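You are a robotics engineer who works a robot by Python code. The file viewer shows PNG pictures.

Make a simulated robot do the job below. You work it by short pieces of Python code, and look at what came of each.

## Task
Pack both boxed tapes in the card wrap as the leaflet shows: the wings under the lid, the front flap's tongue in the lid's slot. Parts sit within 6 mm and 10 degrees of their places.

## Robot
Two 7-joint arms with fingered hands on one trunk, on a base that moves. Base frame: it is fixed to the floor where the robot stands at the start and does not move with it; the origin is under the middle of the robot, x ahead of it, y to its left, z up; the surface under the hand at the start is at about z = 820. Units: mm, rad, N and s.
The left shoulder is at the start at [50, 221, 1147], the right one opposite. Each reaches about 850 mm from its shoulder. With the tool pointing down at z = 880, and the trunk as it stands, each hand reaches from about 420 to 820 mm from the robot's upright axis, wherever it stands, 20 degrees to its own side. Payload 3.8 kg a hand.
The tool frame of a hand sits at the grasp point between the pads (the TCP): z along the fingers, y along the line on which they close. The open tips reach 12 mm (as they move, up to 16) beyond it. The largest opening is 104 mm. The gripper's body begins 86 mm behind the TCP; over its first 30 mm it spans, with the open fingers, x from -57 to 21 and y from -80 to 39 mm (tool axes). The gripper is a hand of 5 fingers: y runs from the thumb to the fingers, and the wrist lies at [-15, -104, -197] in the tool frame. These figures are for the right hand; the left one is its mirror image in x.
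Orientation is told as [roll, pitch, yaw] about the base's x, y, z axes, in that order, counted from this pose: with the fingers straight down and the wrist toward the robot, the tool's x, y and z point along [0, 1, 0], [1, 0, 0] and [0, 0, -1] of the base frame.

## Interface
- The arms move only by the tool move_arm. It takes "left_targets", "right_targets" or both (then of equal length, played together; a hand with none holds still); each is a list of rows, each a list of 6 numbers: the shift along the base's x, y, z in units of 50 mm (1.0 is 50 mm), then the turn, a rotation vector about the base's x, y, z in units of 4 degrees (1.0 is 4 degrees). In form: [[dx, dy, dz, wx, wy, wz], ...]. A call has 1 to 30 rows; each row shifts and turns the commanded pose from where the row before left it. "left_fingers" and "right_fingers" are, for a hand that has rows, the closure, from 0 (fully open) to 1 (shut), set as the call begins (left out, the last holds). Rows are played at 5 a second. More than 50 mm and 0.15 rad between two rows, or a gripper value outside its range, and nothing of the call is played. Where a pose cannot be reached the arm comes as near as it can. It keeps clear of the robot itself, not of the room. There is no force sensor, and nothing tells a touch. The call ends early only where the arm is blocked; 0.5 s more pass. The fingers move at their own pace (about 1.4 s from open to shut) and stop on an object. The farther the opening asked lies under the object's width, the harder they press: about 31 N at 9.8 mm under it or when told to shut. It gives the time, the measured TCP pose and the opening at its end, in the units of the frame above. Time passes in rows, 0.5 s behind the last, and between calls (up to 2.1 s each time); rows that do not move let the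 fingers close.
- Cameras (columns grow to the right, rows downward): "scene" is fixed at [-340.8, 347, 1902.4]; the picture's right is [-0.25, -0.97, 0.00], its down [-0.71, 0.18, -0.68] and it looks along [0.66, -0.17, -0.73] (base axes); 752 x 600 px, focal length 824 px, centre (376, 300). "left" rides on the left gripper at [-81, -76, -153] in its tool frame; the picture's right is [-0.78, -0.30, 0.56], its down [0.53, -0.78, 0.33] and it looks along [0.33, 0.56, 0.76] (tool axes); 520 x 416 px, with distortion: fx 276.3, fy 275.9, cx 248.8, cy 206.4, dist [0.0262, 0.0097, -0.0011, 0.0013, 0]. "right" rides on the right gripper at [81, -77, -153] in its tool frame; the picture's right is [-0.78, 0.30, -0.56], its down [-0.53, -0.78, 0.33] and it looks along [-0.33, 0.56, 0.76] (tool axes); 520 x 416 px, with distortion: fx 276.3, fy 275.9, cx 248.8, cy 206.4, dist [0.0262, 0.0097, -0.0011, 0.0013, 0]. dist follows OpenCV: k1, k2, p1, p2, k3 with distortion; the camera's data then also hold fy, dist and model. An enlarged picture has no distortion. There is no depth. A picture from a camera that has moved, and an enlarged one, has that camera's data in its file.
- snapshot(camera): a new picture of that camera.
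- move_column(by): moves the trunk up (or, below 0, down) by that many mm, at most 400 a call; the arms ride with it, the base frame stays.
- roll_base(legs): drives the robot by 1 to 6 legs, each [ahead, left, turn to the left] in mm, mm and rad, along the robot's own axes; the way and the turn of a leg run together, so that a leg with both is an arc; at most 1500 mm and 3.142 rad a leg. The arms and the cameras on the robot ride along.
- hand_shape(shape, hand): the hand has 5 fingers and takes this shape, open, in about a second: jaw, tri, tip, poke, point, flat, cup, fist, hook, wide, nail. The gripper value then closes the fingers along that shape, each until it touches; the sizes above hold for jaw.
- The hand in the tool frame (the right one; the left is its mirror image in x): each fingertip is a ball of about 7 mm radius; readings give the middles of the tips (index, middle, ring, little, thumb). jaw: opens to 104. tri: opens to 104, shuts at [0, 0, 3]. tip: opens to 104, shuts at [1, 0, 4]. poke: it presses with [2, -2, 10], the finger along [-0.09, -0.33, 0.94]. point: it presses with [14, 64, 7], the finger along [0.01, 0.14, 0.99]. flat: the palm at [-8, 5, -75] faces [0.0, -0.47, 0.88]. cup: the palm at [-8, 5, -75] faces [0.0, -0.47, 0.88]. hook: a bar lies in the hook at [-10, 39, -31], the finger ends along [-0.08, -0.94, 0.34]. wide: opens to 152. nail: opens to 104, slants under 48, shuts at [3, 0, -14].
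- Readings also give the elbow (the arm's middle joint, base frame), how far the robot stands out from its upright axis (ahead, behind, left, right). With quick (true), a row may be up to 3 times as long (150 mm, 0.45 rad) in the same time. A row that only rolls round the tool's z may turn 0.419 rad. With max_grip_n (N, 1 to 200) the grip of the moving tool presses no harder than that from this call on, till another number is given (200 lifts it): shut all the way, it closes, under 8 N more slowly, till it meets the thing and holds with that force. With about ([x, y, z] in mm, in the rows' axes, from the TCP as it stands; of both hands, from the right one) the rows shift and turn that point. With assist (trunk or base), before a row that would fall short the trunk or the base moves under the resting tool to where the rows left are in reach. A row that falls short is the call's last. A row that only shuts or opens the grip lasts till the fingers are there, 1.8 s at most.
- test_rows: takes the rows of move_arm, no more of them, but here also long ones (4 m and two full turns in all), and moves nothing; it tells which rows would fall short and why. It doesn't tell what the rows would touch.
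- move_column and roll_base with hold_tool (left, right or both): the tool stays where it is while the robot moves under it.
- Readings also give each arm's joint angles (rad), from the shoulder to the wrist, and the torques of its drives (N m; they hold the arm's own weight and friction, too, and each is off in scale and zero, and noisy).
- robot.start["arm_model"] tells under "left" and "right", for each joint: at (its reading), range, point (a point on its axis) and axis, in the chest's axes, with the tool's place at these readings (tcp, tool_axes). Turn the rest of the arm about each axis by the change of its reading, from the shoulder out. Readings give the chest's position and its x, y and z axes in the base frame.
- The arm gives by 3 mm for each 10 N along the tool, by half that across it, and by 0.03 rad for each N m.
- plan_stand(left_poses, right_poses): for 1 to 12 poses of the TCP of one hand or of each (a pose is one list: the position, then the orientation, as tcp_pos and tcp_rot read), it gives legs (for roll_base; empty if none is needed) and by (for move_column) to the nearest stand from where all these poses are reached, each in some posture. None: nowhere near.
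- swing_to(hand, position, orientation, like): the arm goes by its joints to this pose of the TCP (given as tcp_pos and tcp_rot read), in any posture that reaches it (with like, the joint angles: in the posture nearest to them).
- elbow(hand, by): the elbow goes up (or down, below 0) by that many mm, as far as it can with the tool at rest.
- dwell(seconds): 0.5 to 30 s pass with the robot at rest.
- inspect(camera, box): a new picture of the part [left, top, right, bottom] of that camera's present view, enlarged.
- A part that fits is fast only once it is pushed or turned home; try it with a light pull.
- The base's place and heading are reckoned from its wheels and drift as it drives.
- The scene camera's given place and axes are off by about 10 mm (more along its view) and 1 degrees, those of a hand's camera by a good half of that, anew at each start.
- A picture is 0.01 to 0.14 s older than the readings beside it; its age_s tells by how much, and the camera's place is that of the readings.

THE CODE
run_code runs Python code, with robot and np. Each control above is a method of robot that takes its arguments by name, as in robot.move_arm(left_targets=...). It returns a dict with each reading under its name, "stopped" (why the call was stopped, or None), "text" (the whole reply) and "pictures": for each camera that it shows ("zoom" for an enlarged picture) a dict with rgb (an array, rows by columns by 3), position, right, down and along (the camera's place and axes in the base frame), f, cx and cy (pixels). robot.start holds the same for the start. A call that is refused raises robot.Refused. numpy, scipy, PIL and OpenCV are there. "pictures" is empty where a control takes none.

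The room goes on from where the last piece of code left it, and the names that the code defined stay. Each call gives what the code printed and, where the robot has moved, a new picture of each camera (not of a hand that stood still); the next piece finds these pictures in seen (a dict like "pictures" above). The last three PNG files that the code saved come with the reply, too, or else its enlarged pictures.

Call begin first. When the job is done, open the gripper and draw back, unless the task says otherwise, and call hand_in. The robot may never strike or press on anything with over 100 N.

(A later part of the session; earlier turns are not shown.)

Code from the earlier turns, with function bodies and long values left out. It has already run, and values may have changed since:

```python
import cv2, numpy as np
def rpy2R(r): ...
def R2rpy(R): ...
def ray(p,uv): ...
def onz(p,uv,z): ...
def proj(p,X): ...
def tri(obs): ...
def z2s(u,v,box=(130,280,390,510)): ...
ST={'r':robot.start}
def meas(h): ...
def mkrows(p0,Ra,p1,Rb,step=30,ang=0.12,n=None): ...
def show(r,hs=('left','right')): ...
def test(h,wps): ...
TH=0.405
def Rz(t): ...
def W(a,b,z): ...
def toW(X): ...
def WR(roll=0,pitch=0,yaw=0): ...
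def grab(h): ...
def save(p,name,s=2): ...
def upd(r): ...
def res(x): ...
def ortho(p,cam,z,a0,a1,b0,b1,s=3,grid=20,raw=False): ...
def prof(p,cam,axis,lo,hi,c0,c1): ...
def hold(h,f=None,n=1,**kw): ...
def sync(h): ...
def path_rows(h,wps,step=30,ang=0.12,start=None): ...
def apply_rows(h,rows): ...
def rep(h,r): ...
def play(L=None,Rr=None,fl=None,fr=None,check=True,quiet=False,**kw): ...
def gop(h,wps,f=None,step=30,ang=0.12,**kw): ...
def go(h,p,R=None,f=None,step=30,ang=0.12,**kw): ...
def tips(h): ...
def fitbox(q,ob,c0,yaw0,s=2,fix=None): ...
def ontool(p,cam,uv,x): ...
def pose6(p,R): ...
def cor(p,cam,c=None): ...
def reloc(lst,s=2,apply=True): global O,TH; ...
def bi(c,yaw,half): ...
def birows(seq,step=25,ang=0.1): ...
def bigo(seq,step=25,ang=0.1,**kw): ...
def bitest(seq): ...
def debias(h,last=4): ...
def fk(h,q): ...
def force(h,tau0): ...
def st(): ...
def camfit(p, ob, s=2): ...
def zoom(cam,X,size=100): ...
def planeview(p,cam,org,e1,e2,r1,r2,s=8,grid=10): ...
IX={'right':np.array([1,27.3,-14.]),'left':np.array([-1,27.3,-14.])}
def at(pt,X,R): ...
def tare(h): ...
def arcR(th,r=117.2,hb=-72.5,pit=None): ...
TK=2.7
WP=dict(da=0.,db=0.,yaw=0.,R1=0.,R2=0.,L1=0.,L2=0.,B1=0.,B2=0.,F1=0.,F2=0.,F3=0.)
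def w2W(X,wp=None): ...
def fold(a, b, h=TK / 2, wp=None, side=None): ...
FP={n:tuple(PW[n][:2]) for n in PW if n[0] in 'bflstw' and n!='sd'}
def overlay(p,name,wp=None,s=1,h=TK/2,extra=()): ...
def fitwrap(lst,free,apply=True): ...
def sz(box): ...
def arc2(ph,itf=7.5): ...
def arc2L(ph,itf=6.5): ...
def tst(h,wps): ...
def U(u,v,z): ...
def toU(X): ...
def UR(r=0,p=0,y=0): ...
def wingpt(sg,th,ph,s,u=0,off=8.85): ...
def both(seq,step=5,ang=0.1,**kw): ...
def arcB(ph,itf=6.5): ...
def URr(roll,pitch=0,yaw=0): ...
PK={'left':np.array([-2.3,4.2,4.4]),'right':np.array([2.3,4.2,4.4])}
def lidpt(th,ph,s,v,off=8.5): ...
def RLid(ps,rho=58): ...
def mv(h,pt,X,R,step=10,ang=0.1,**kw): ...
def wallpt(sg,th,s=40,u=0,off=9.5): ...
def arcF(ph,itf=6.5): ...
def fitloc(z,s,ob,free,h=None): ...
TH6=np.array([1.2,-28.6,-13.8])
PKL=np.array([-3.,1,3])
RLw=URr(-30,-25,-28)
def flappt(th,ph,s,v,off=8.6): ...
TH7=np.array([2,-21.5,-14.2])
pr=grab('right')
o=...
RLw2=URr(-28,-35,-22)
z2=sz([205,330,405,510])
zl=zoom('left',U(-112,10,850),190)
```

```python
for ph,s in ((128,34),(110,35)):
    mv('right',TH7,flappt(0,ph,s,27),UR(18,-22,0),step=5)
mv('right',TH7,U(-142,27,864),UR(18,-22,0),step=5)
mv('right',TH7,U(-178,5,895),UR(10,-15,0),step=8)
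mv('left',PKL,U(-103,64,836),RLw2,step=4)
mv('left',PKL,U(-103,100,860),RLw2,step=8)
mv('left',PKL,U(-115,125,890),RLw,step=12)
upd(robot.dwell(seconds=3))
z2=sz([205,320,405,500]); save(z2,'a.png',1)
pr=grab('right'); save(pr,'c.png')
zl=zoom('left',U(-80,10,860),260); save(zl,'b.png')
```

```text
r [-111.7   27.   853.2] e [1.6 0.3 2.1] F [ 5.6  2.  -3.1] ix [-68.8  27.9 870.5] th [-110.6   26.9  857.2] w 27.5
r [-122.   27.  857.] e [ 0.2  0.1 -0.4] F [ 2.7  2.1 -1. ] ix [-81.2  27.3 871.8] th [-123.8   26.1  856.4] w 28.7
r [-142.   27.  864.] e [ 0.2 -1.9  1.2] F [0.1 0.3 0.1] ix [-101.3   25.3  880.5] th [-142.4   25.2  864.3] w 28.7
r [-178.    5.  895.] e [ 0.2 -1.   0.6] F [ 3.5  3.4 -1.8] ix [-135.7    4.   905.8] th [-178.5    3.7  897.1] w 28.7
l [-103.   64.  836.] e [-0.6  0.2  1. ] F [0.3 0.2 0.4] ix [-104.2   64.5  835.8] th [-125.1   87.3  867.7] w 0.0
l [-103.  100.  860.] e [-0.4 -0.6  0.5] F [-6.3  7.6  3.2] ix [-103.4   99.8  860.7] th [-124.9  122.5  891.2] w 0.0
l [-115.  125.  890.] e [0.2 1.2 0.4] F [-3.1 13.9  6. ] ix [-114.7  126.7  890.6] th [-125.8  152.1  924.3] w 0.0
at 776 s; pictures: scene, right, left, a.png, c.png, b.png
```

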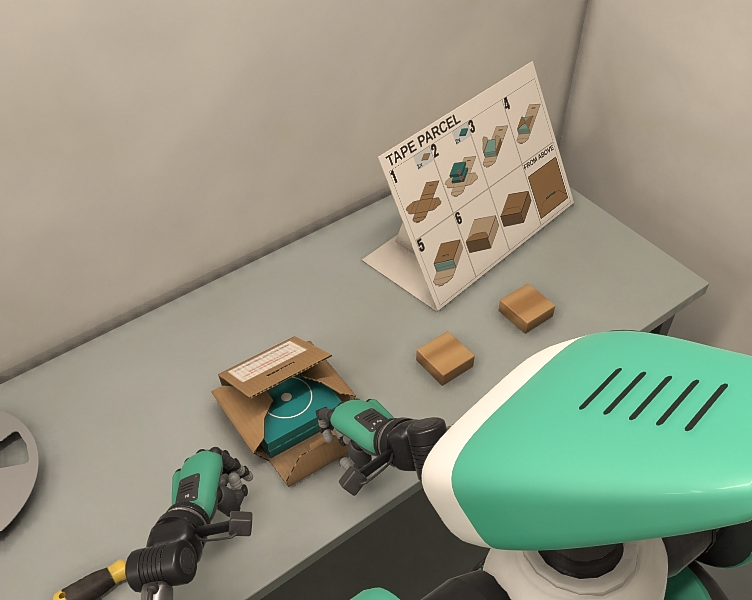

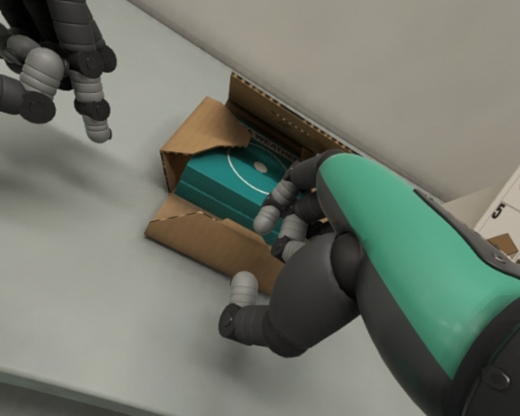

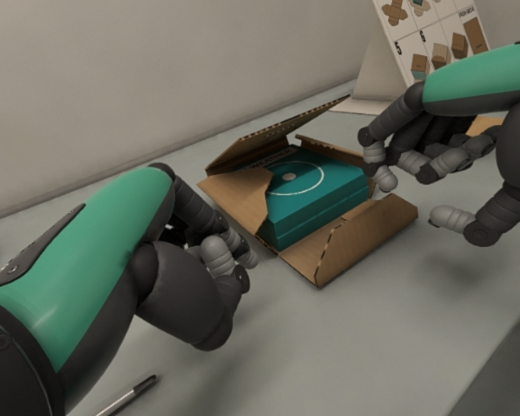

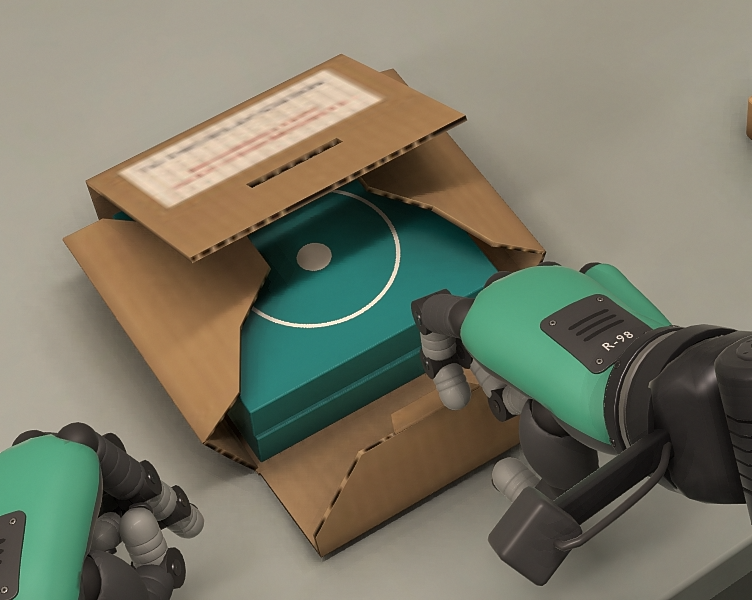

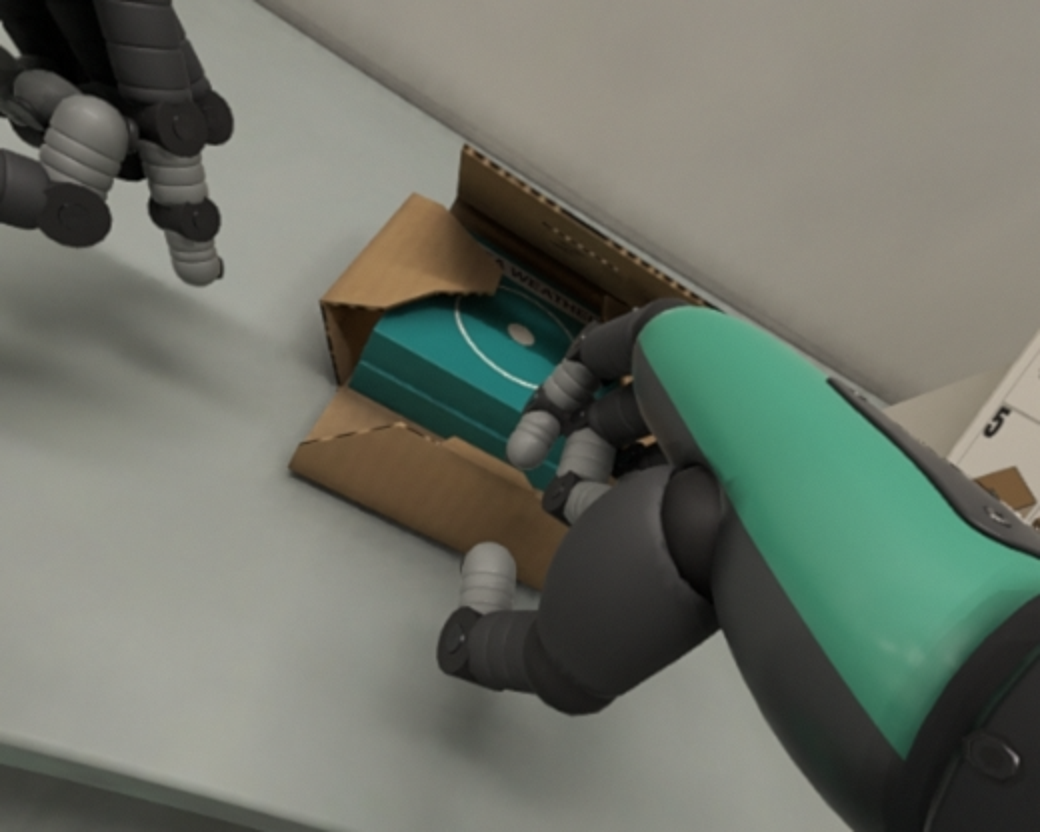

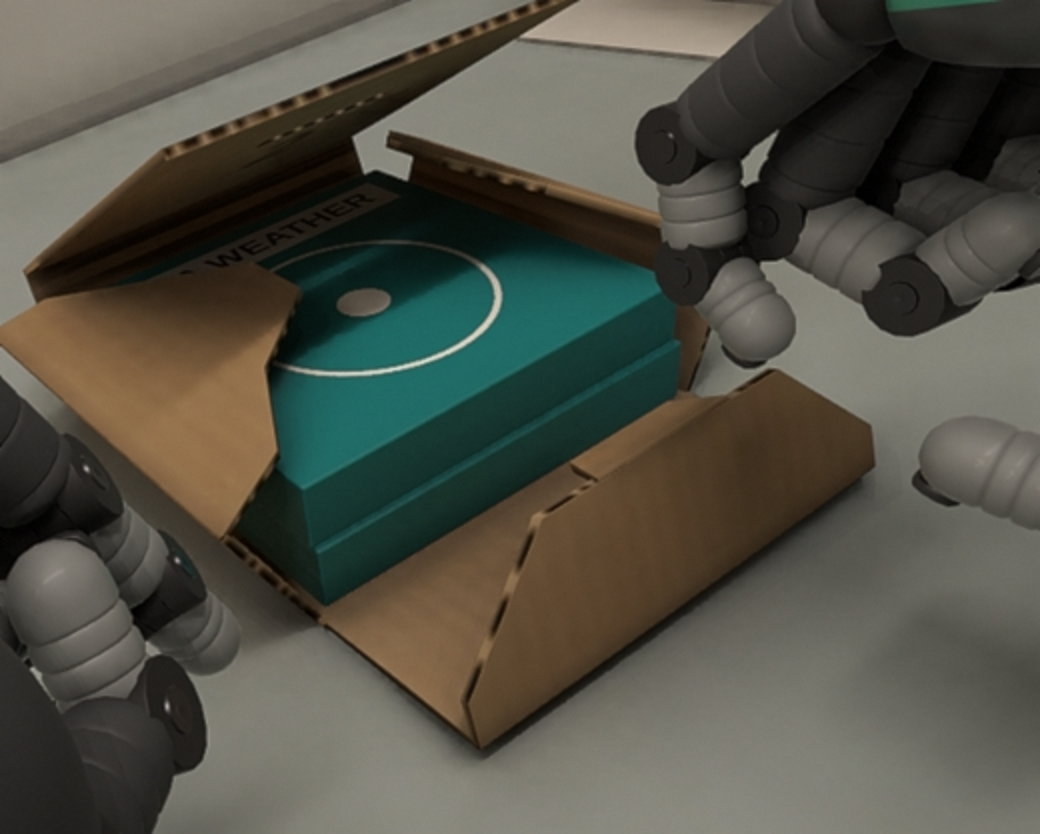

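```python
WP.update(F1=0,F2=98,F3=94,L1=60,L2=110)
fitwrap([(z2,1,{'bNL':(257,471),'wL_f-':(203,443),'wR_f-':(545,252),'wL_cF-':(63,239),'wR_cF-':(393,69),'f_cL2-':(321,557),'f_c-':(359,459),'wL_c-':(270,269),'wL_d-':(239,330),'lidL-':(191,258),'lidR-':(465,115),'l_cL-':(85,180),'l_cR-':(339,54),'t_c-':(391,415)}),
 (pr,2,{'bNL':(341,386),'wL_f-':(321,301),'wL_cF-':(414,193),'f_cL2-':(290,469),'f_c-':(399,428),'lidL':(463,150)}),
 (zl,2,{'bNL':(325,620),'wL_f-':(220,538),'wL_c-':(298,288),'wL_b-':(252,263),'f_cL2-':(480,748),'f_c-':(546,517),'f_b-':(777,369),'f_cR2-':(875,465),'lidL-':(164,151),'l_cL-':(24,271),'wR_cF-':(390,131),'bNR':(690,390)})],
 ['da','db','yaw','F1','F2','L1','L2','B1','B2','R1'])
overlay(zl,'b.png',s=2); overlay(z2,'a.png')
x=fitbox(cor(z2,'scene'),{'NL':(251,413),'c':(314,257)},[-20,-33,860.9],0,1,fix=860.9); print(toU(x[:3]))
x=fitbox(cor(zl,'left'),{'NL':(304,487),'c':(363,302),'FR':(376,171)},[-20,-33,860.9],0,2,fix=860.9); print(toU(x[:3]))
```

```text
{'da': -18.4, 'db': -33.2, 'yaw': -2.0, 'F1': 2.5, 'F2': 104.2, 'L1': 61.7, 'L2': 105.2, 'B1': 69.9, 'B2': 79.9, 'R1': 75.2} res mm [ 0.3 -1.5  0.2  0.7 -3.2  0.4 -1.2  0.5 -4.6  0.2  0.8 -0.1  1.7 -1.5 -0.6 -1.5  0.2 -1.5  0.   0.2 -0.1  0.2 -0.8  0.4 -0.7 -0.3  0.5 -0.6  0.9 -1.2 -0.2
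 -0.9 -1.  -1.5  0.1 -1.7  1.  -1.4 -0.2 -1.1 -0.3 -1.2  1.3  0.9  1.3  0.3  1.   0.4  1.2  0.  -0.3  1.5  0.5  1.5 -0.2  0.8  0.9  0.4  0.3  0.5  8.4  4.3
 -0.3 -0.2]
box [-13.79 -34.95 860.9 ] [-0.   -0.   -2.41] res [ 0.05 -0.22 -0.05  0.25  0.01 -0.04 -0.03]
[  1.33   1.18 860.9 ]
box [-11.95 -35.71 860.92] [-0.02 -0.01 -2.47] res [-0.17 -0.57  0.46  0.78 -0.25  0.15  0.08 -0.15 -0.13]
[  3.2    0.48 860.92]
at 776 s; pictures: b.png, a.png
```

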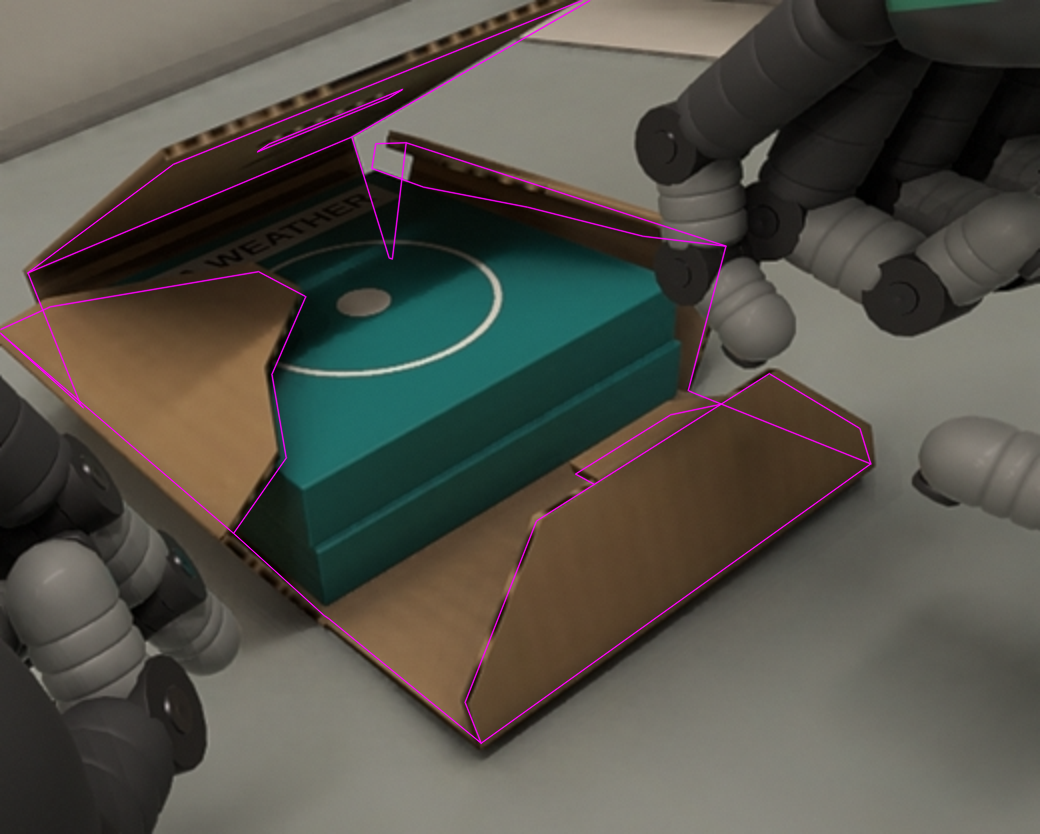

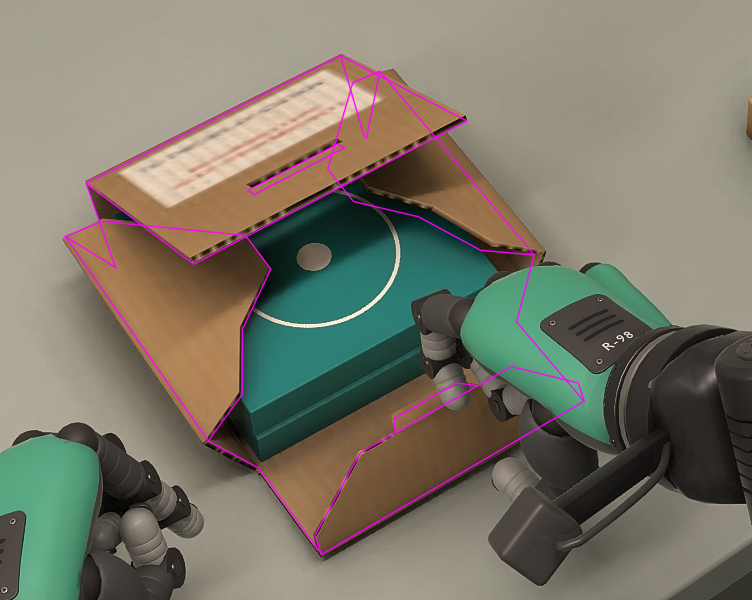

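```python
WP.update(R1=71,R2=80,da=-18.8)
RO=UR(0,-25,0)
mv('right',TH6,U(-120,-5,935),RO,step=15,f=0.6)
mv('right',TH6,U(-62,-5,935),RO,step=12)
mv('right',TH6,U(-48,-5,922),RO,step=5); tare('right')
for th,ph in [(70,81),(67,73),(62,63),(55,52),(48,42)]:
    mv('right',TH6,lidpt(th,ph,128,-5,off=-8.6),RO,step=7)
z2=sz([185,270,425,490]); save(z2,'a.png',1)
upd(robot.dwell(seconds=2))
for th,ph in [(56,55),(63,70)]:
    mv('right',TH6,lidpt(th,ph,132,-5,off=-8.6),RO,step=10)
mv('right',TH6,U(-70,-10,990),RO,step=15)
z2=sz([205,290,405,490]); save(z2,'b.png',1)
pl=grab('left'); save(pl,'c.png')
```

```text
r [-120.   -5.  935.] e [ 0.4 -2.5  0.5] F [ 6.8  2.8 -1.7] ix [-68.3  -8.5 958.5] th [-120.1   -7.9  936.6] w 40.9
r [-62.  -5. 935.] e [-0.4 -3.1  1.5] F [6.4 2.3 0.1] ix [-11.1  -9.2 959.5] th [-62.9  -8.6 937.6] w 40.9
r [-48.  -5. 922.] e [-1.4 -3.   0.8] F [9.5 3.9 0.4] ix [  2.   -9.1 945.8] th [-49.8  -8.4 923.9] w 40.9
r [-27.8  -5.  924. ] e [ 0.2 -0.9 -0.6] F [-1.7 -1.5  1.4] ix [ 23.6  -7.  946.4] th [-28.2  -6.3 924.5] w 40.9
r [-12.7  -5.  944.2] e [-0.3 -2.3  1.4] F [-1.5 -1.7  1.8] ix [ 38.3  -8.4 968.5] th [-13.5  -7.8 946.6] w 40.9
r [ 14.4  -5.  966.5] e [-0.5 -1.4 -0.3] F [ 0.1 -0.9  2.4] ix [ 65.2  -7.4 989.1] th [ 12.9  -6.4 965.4] w 40.9
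r [ 54.6  -5.  983.1] e [-0.7 -1.9  0.5] F [2.1 0.  3.1] ix [ 105.2   -8.  1006.6] th [ 52.7  -6.4 984.3] w 41.1
r [ 96.5  -5.  987.3] e [ 0.5 -2.1  0.5] F [3.7 0.8 3.7] ix [ 148.3   -8.1 1010.8] th [ 96.4  -7.7 988.6] w 41.0
r [ 44.2  -5.  983.9] e [-1.4 -3.6  0.6] F [ 0.3 -1.   2.1] ix [  94.    -9.7 1007.6] th [ 42.1  -9.4 985.2] w 41.0
r [ -2.2  -5.  957.6] e [ 0.6 -3.  -0.7] F [ 0.7 -0.2  0.6] ix [ 49.7  -9.  980. ] th [ -2.3  -8.7 957.6] w 41.5
r [-70. -10. 990.] e [-0.3 -3.3  1.8] F [ 2.5 -0.6 -2. ] ix [ -19.   -14.3 1014.9] th [-70.9 -14.  992.5] w 41.5
at 796 s; pictures: scene, right, a.png, b.png, c.png
```

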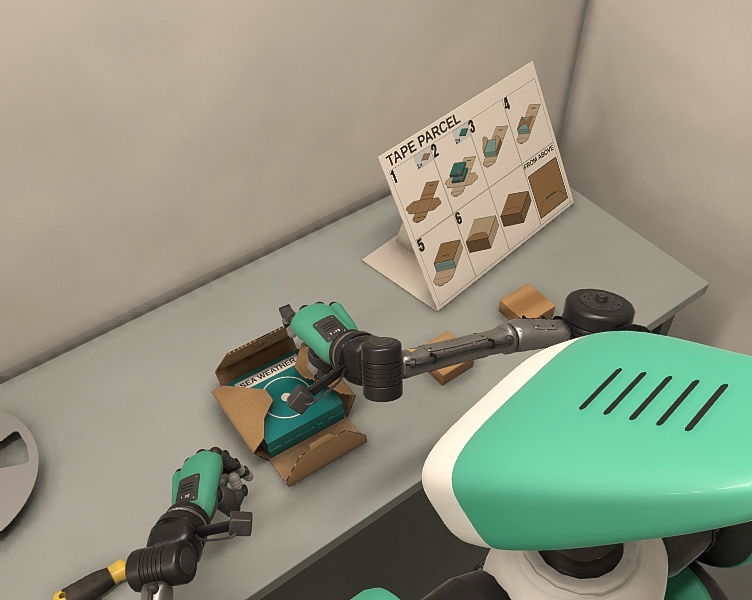

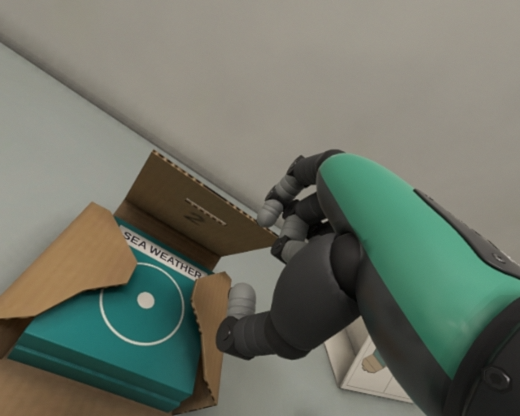

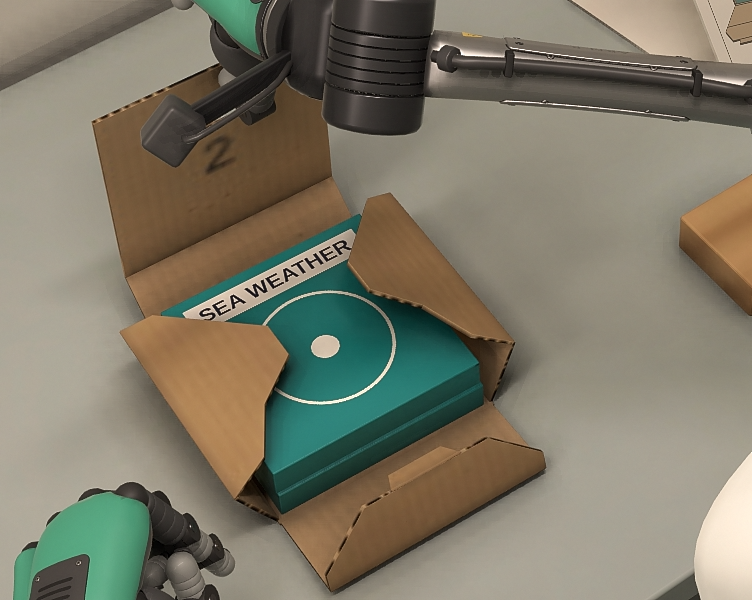

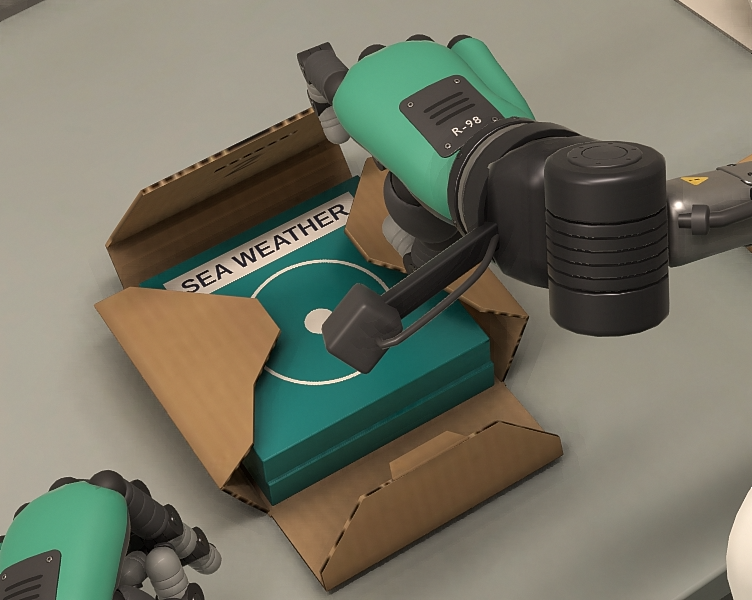

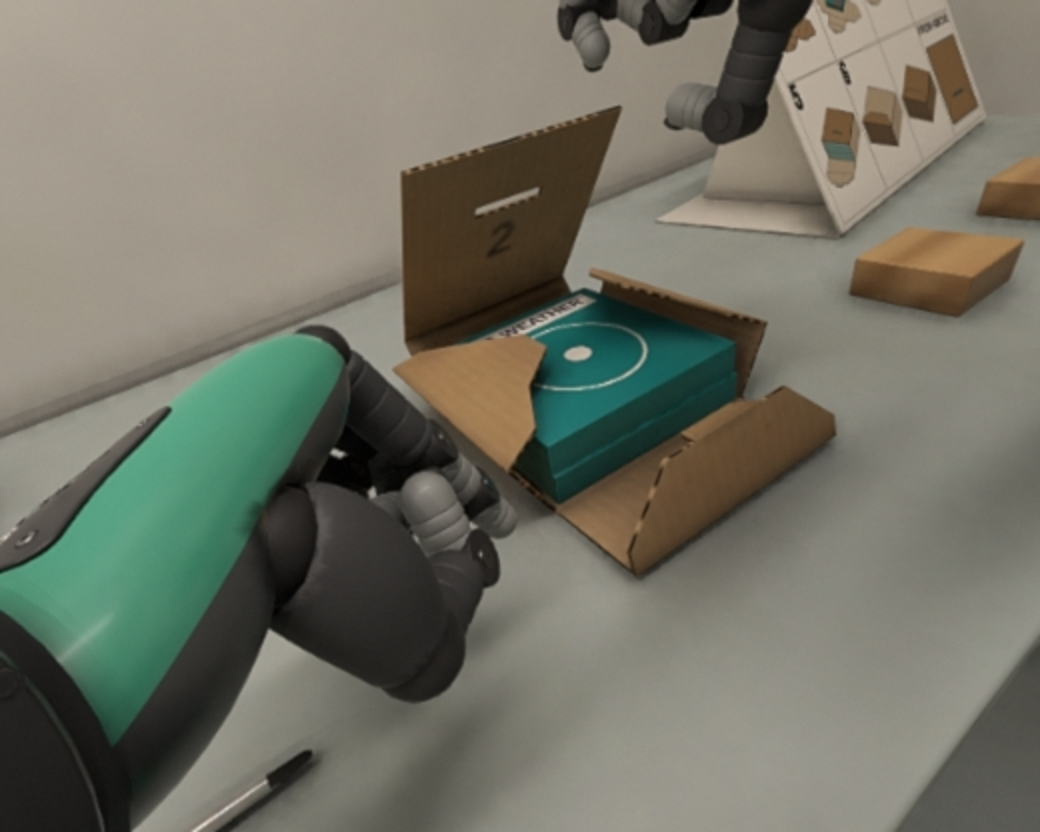

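```python
WP.update(B1=58,B2=65)
fitwrap([(z2,1,{'bNL':(269,513),'bNR':(501,380),'wL_f-':(221,488),'wR_f-':(529,315),'wL_cF-':(94,305),'f_cL2-':(329,591),'f_cR2-':(563,454),'f_c-':(362,501),'f_b-':(499,422),'wL_c-':(280,332),'wL_b-':(255,298),'lidL-':(140,191),'l_cL-':(105,246),'t_c-':(390,461),'t_b-':(447,430)}),
 (pl,2,{'bNL':(558,510),'wL_cF-':(393,369),'wL_c-':(546,347),'f_cL2-':(637,574),'f_cR2-':(835,433),'lidL':(405,175),'lidR':(621,109),'wR_f-':(767,322)})],
 ['da','db','yaw','F1','F2','F3','L1','L2','B1','B2','R1'])
overlay(z2,'a.png')
print(toU(fold(*FP['wL_c'],0)),toU(fold(*FP['wR_c'],0)),toU(fold(*FP['lidL'],0)))
RAn=URr(25,-25,25)
tst('right',[at(PK['right'],U(-55,-15,900),RAn),at(PK['right'],U(-55,-15,860),RAn)])
def RWg(pit,lean=25): return UR(lean,pit,-90)
print((RWg(12)@np.array([0,0,-1.]))@Rz(TH))
tst('left',[at(IX['left'],U(-40,80,950),RWg(0)),at(IX['left'],U(-2,12,872),RWg(12)),at(IX['left'],U(-2,90,905),RWg(12))])
```

```text
{'da': -18.2, 'db': -32.6, 'yaw': -1.9, 'F1': 3.6, 'F2': 102.4, 'F3': 93.9, 'L1': 62.7, 'L2': 104.6, 'B1': 54.9, 'B2': 66.8, 'R1': 68.9} res mm [-0.3 -0.8  0.5 -0.5 -0.1  0.7 -0.1  0.2 -1.1  0.2 -1.1 -0.3 -0.  -1.   0.7 -0.6  0.4 -0.1 -0.2 -1.6  0.9  0.4 -0.2 -0.5 -1.2  0.3 -0.2  0.4 -0.3 -0.3 -0.3
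 -0.1  0.1  0.8  1.1  0.   0.5  0.3  0.3  1.  -0.2  0.   0.8  0.1  0.2  1.4]
[-12.21  25.99 878.65] [-11.91 -29.08 901.48] [ 26.84  71.4  982.07]
every row is in reach
[-0.43 -0.17  0.89]
every row is in reach
at 796 s; pictures: scene, a.png
```

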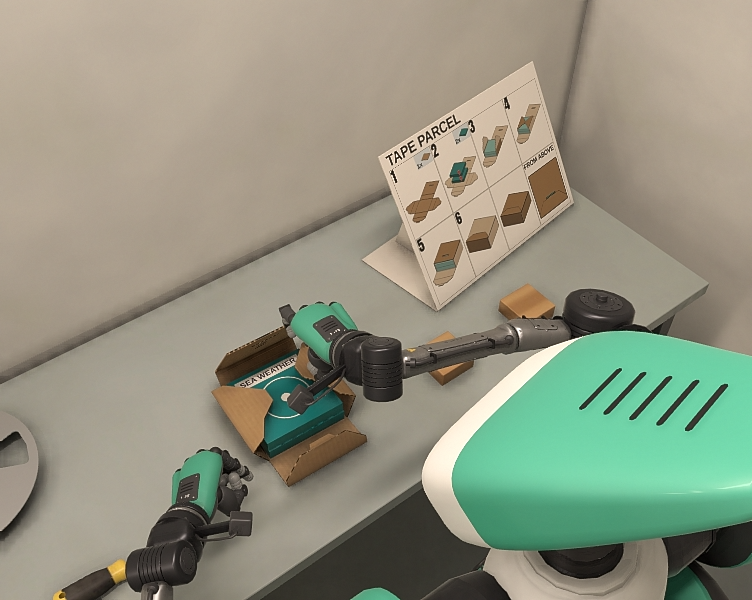

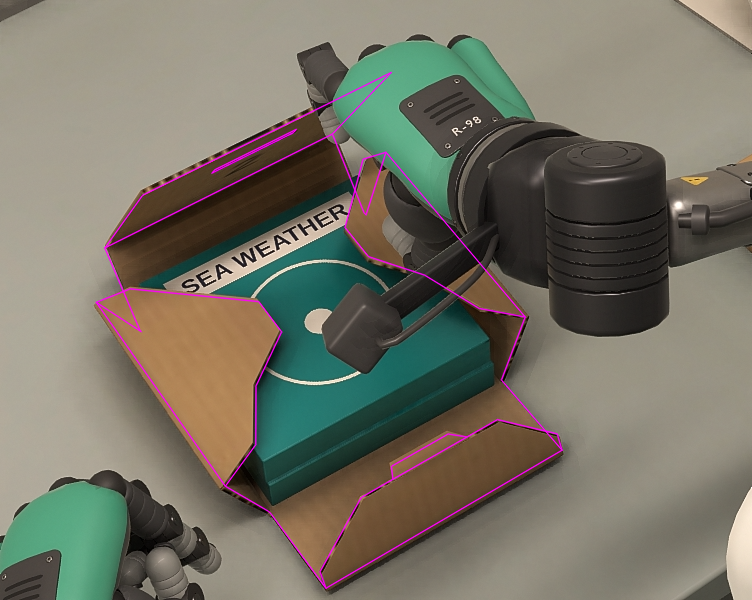

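```python
mv('right',TH6,U(-110,-110,950),UR(15,-20,10),step=20)
mv('left',PKL,U(-90,115,935),URr(-15,-20,-50),step=15)
upd(robot.hand_shape(shape='nail',hand='left')); hold('left',0.6,3,max_grip_n=25)
IXL=np.array(ST['r']['left_fingertips'][0]); print(ST['r']['left_fingertips'])
RH=RWg(8,25)
mv('left',IXL,U(-40,45,925),RH,step=15)
mv('left',IXL,U(-33,36,890),RH,step=10); debias('left',2)
mv('left',IXL,U(-33,35,871),RH,step=5); tare('left')
z2=sz([205,310,405,490]); save(z2,'a.png',1)
pl=grab('left'); overlay(pl,'b.png',s=2)
pr=grab('right'); save(pr,'c.png')
```

```text
r [-110. -110.  950.] e [-2.6 -2.   0. ] F [-4.6 -6.1 -1.7] ix [ -60.  -103.8  968.2] th [-113.  -113.1  950.8] w 41.5
l [-90. 115. 935.] e [0.1 1.4 0.7] F [3.8 7.7 6.5] ix [-89.6 116.7 936. ] th [-96.3 136.  974.6] w 0.0
[[-0.7, 27.6, -14.4], [7.9, -3.9, -46.7], [24.5, -6.6, -55.8], [36.9, -7.9, -61.8], [-0.4, -28.7, -14.9]]
l [-40.  45. 925.] e [ 0.   1.5 -1.2] F [10.6 -0.4  8. ] ix [-40.   46.4 923.6] th [-39.9 102.  932.4] w 41.9
l [-33.  36. 890.] e [-0.4 -0.7 -2.4] F [10.9 -0.7  7.2] ix [-33.3  35.3 887.6] th [-33.3  91.  896. ] w 41.9
l [-33.  35. 871.] e [-0.4 -0.4 -0.3] F [10.3 -0.   7. ] ix [-33.4  34.6 870.8] th [-33.5  90.3 879. ] w 41.9
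at 807 s; pictures: scene, right, left, a.png, b.png, c.png
```

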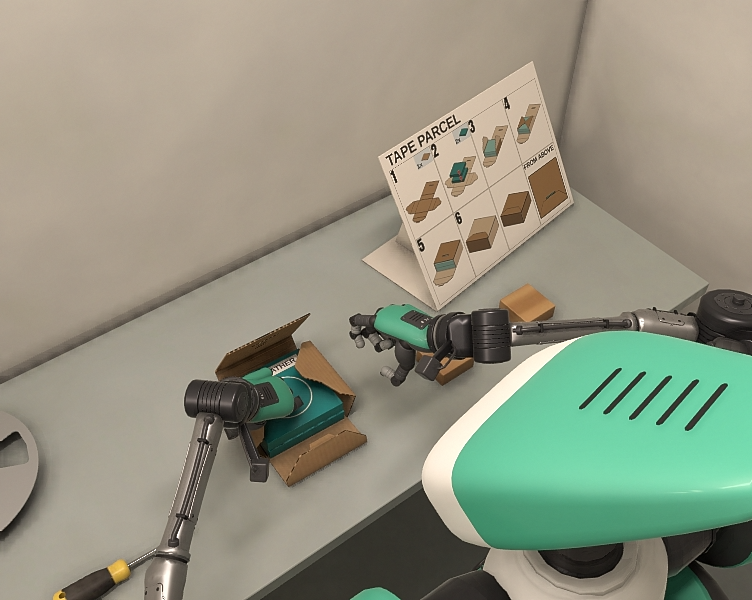

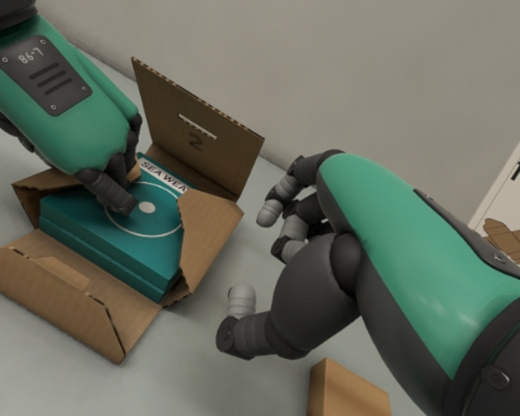

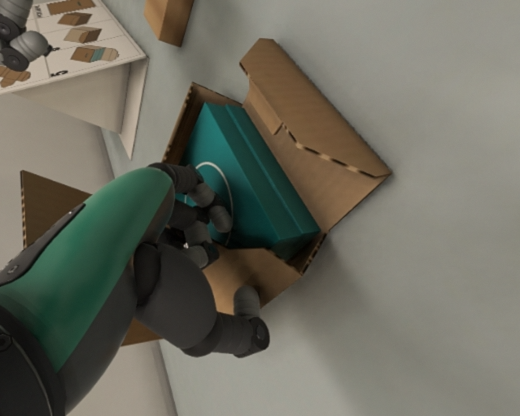

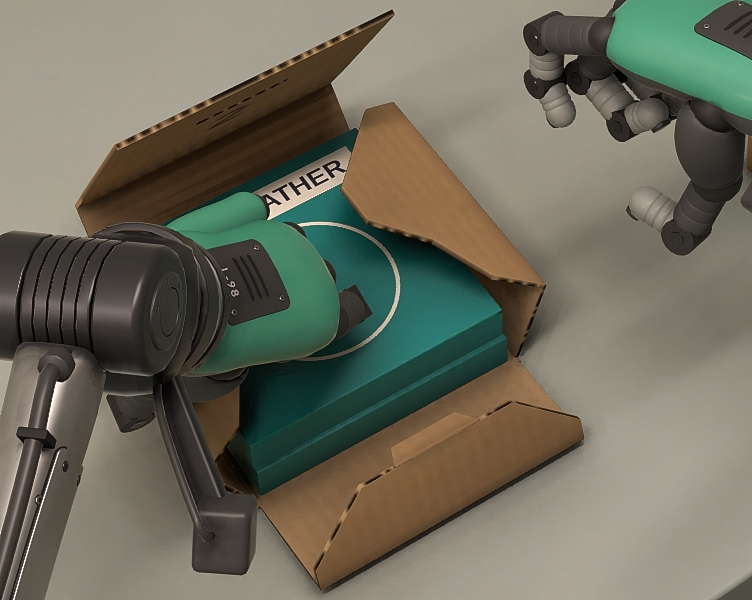

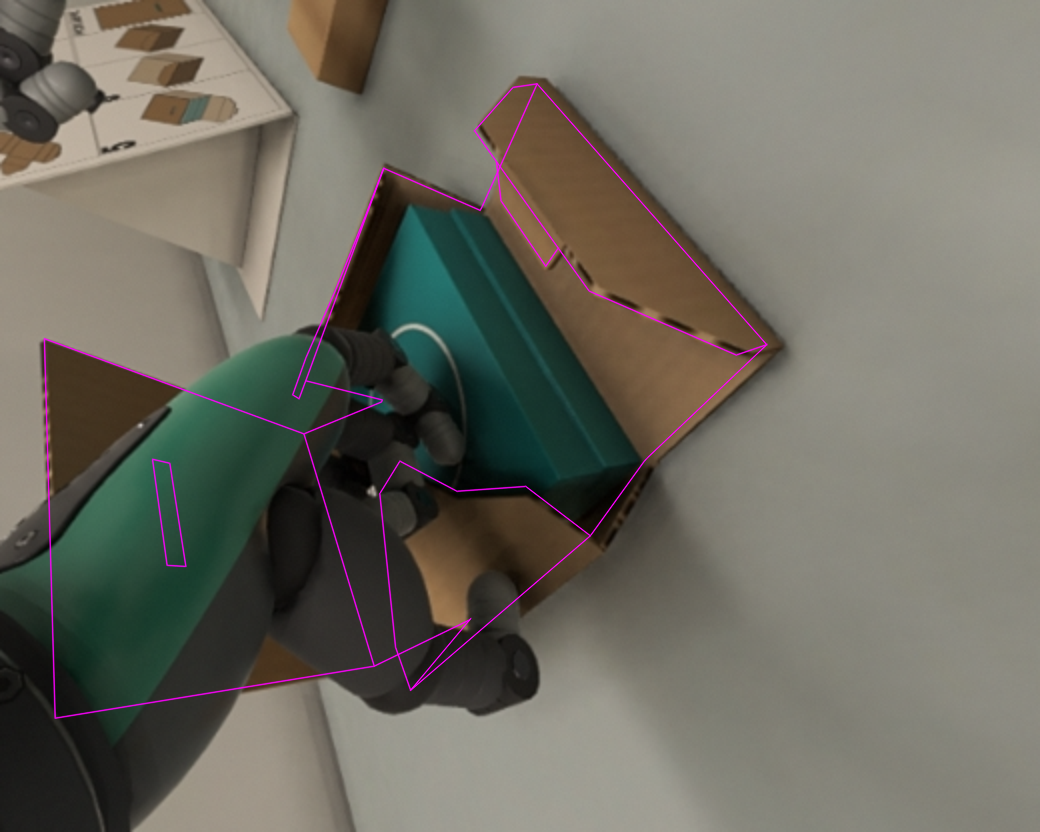

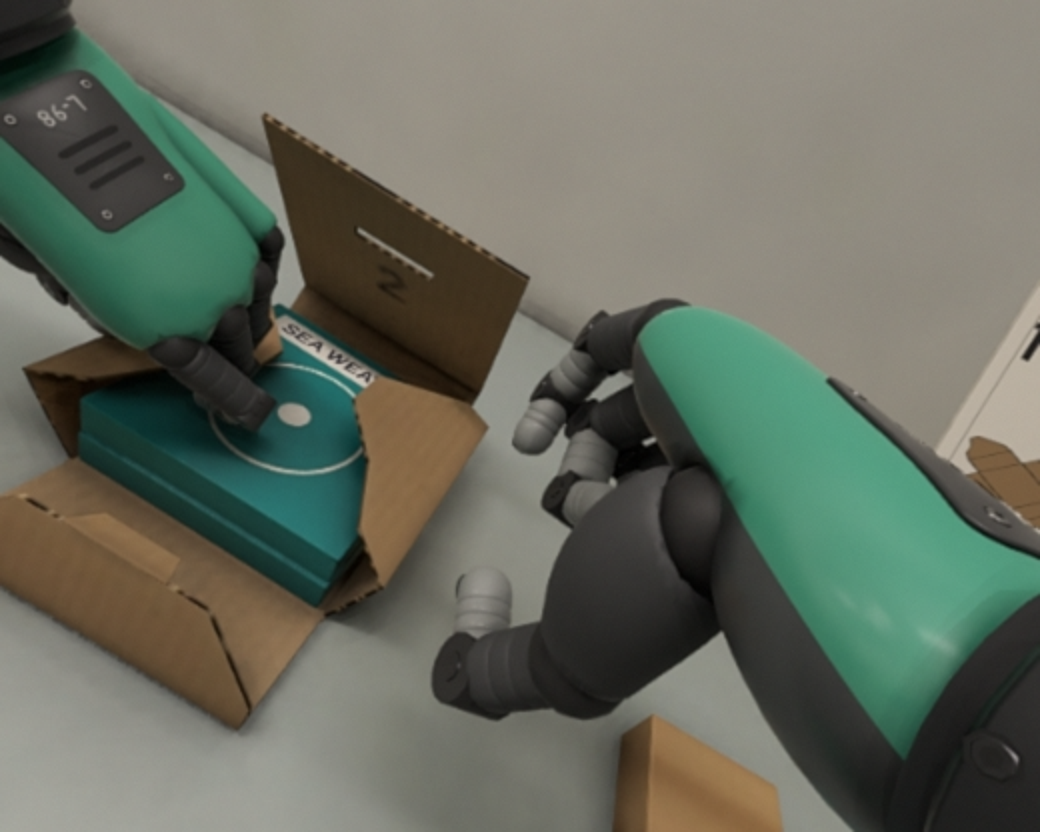

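```python
print(ST['r']['time_s'] if 'time_s' in ST['r'] else '', [toU(t).round(1) for t in tips('left')[[0,4]]])
mv('left',IXL,U(-18,34,869.8),RH,step=3)
mv('left',IXL,U(-3,35,870),RH,step=3)
for th,ph in [(60,99),(56,93)]:
    mv('left',IXL,wingpt(1,th,ph,59,-2,off=-8.4),RH,step=3)
WP.update(L1=56,L2=93)
z2=sz([185,310,385,490]); overlay(z2,'a.png')
pl=grab('left'); overlay(pl,'b.png',s=2)
pr=grab('right'); overlay(pr,'c.png',s=2)
```

```text
807.3 [array([-33.4,  34.6, 870.8]), array([-33.5,  90.3, 879. ])]
l [-18.   34.  869.8] e [-3.  -0.7  1.9] F [ 1.  -1.   0.3] ix [-21.   33.2 871.8] th [-21.   88.9 880. ] w 41.9
l [ -3.  35. 870.] e [-0.5  0.7  2.1] F [ 2.7 -0.7 -0.3] ix [ -3.6  35.7 872.2] th [ -3.6  91.4 880.3] w 41.9
l [ -2.   37.2 875.8] e [-0.2 -0.3  0.7] F [ 0.9 -0.4  1.6] ix [ -2.2  36.9 876.6] th [ -2.3  92.6 884.8] w 41.9
l [ -2.   43.2 883.9] e [-0.5 -0.2  0.4] F [ 1.7 -0.1  1. ] ix [ -2.1  42.4 883.4] th [ -2.5  98.7 892.6] w 42.0
at 813 s; pictures: scene, left, a.png, b.png, c.png
```

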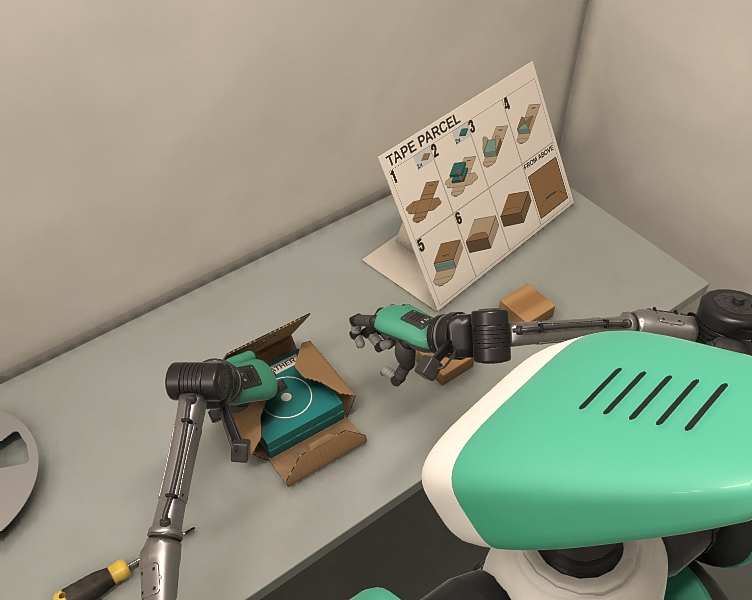

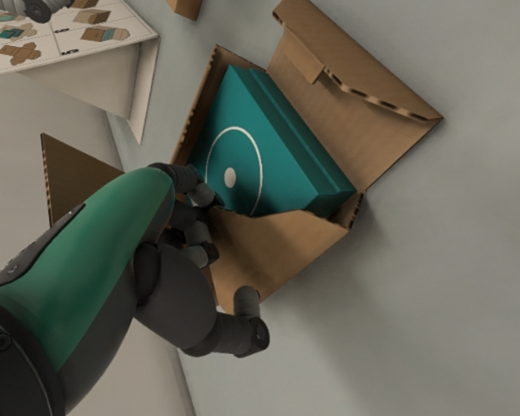

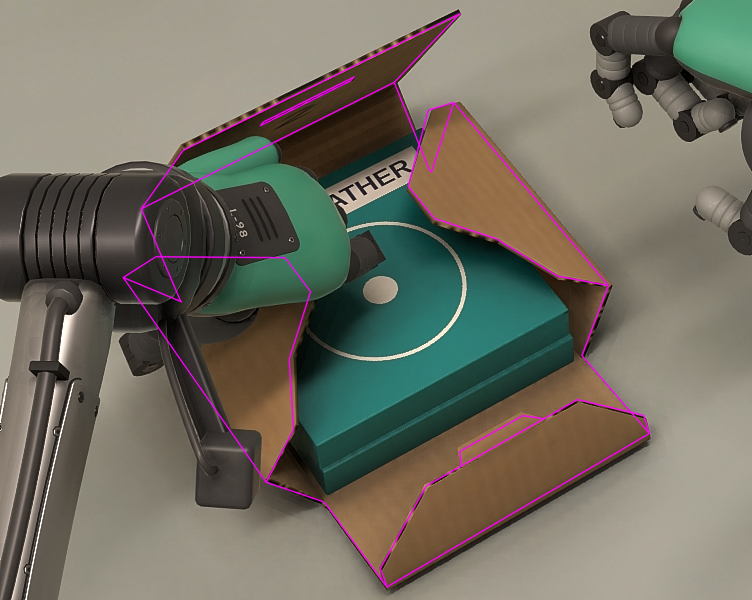

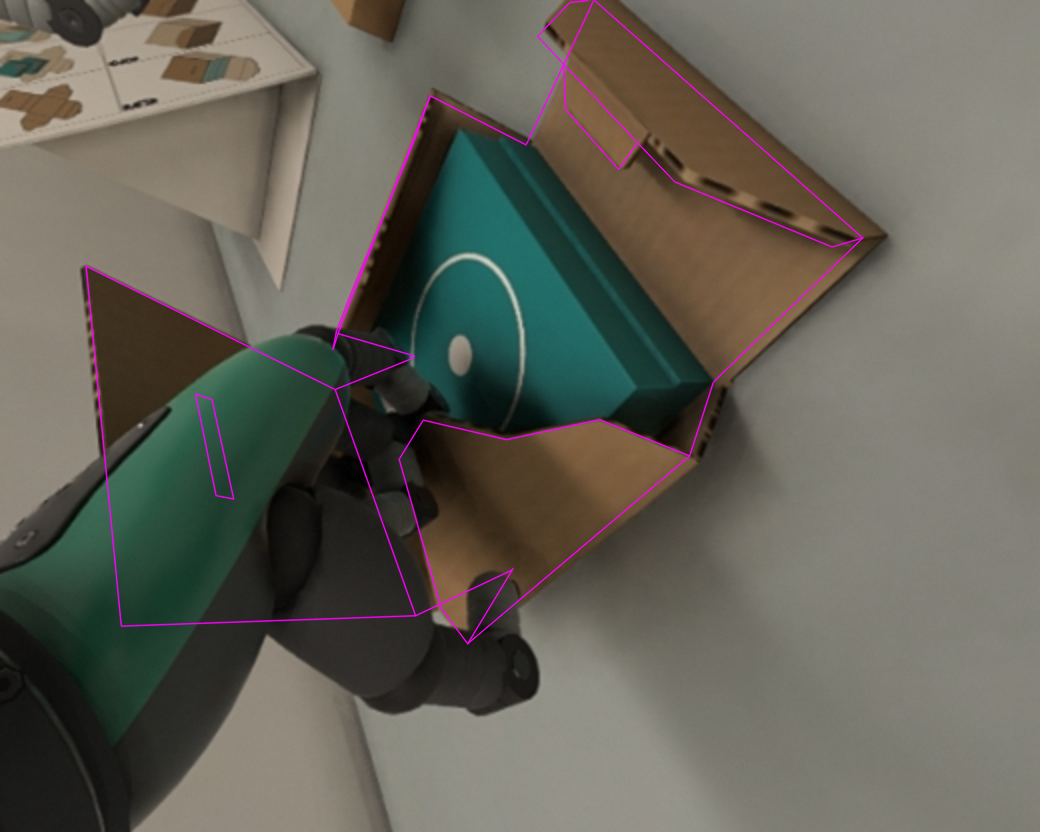

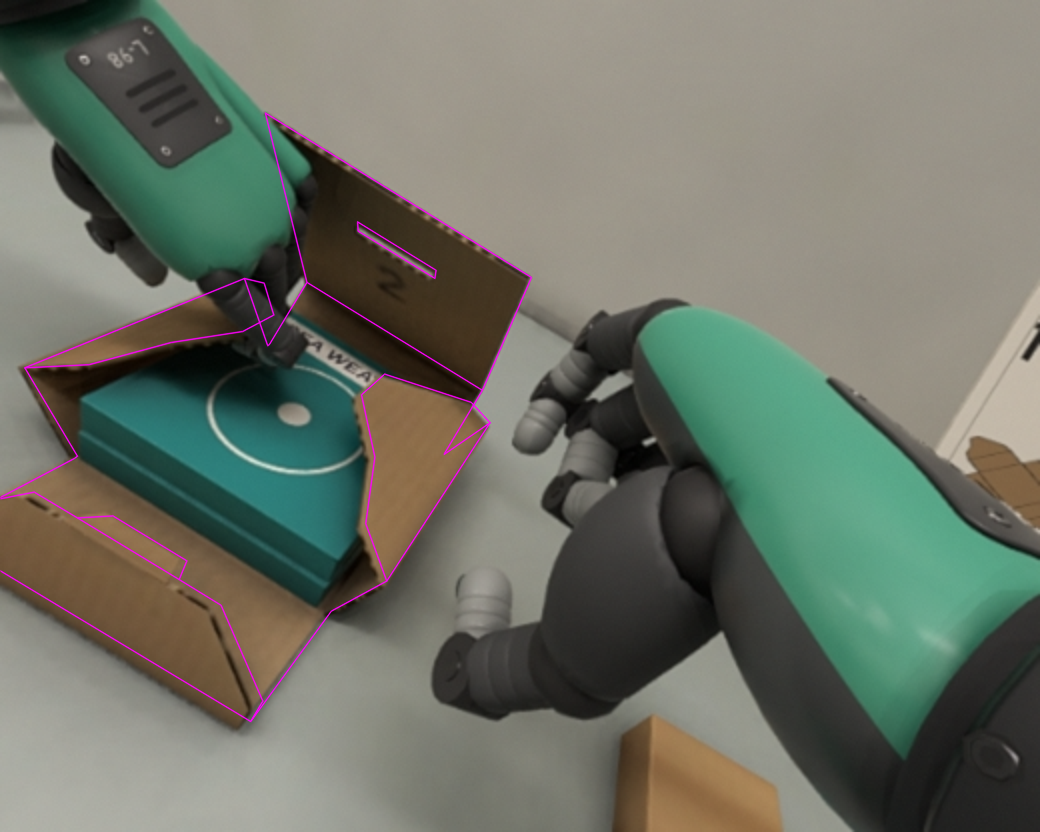

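```python
for th,ph in [(52,88),(47,83),(42,78)]:
    mv('left',IXL,wingpt(1,th,ph,58,-2,off=-8.4),RH,step=3)
WP.update(L1=42,L2=78)
z2=sz([175,310,385,490]); overlay(z2,'a.png')
pl=grab('left'); save(pl,'b.png')
pr=grab('right'); overlay(pr,'c.png',s=2)
```

```text
l [ -2.   50.9 889.6] e [-0.7  1.1  1.4] F [ 1.7 -1.   1.1] ix [ -3.4  51.  889.1] th [ -2.9 107.7 899.3] w 42.8
l [ -2.   60.2 895.1] e [ 1.2 -0.3 -0.2] F [ 1.4 -0.4  0.8] ix [ -1.6  59.9 893.7] th [ -0.8 115.7 903.2] w 42.1
l [ -2.   70.6 899.1] e [ 0.4  0.2 -0.2] F [ 1.4 -0.3  0.6] ix [ -2.4  70.7 897.7] th [ -1.8 126.5 907.2] w 41.6
at 816 s; pictures: scene, left, a.png, b.png, c.png
```

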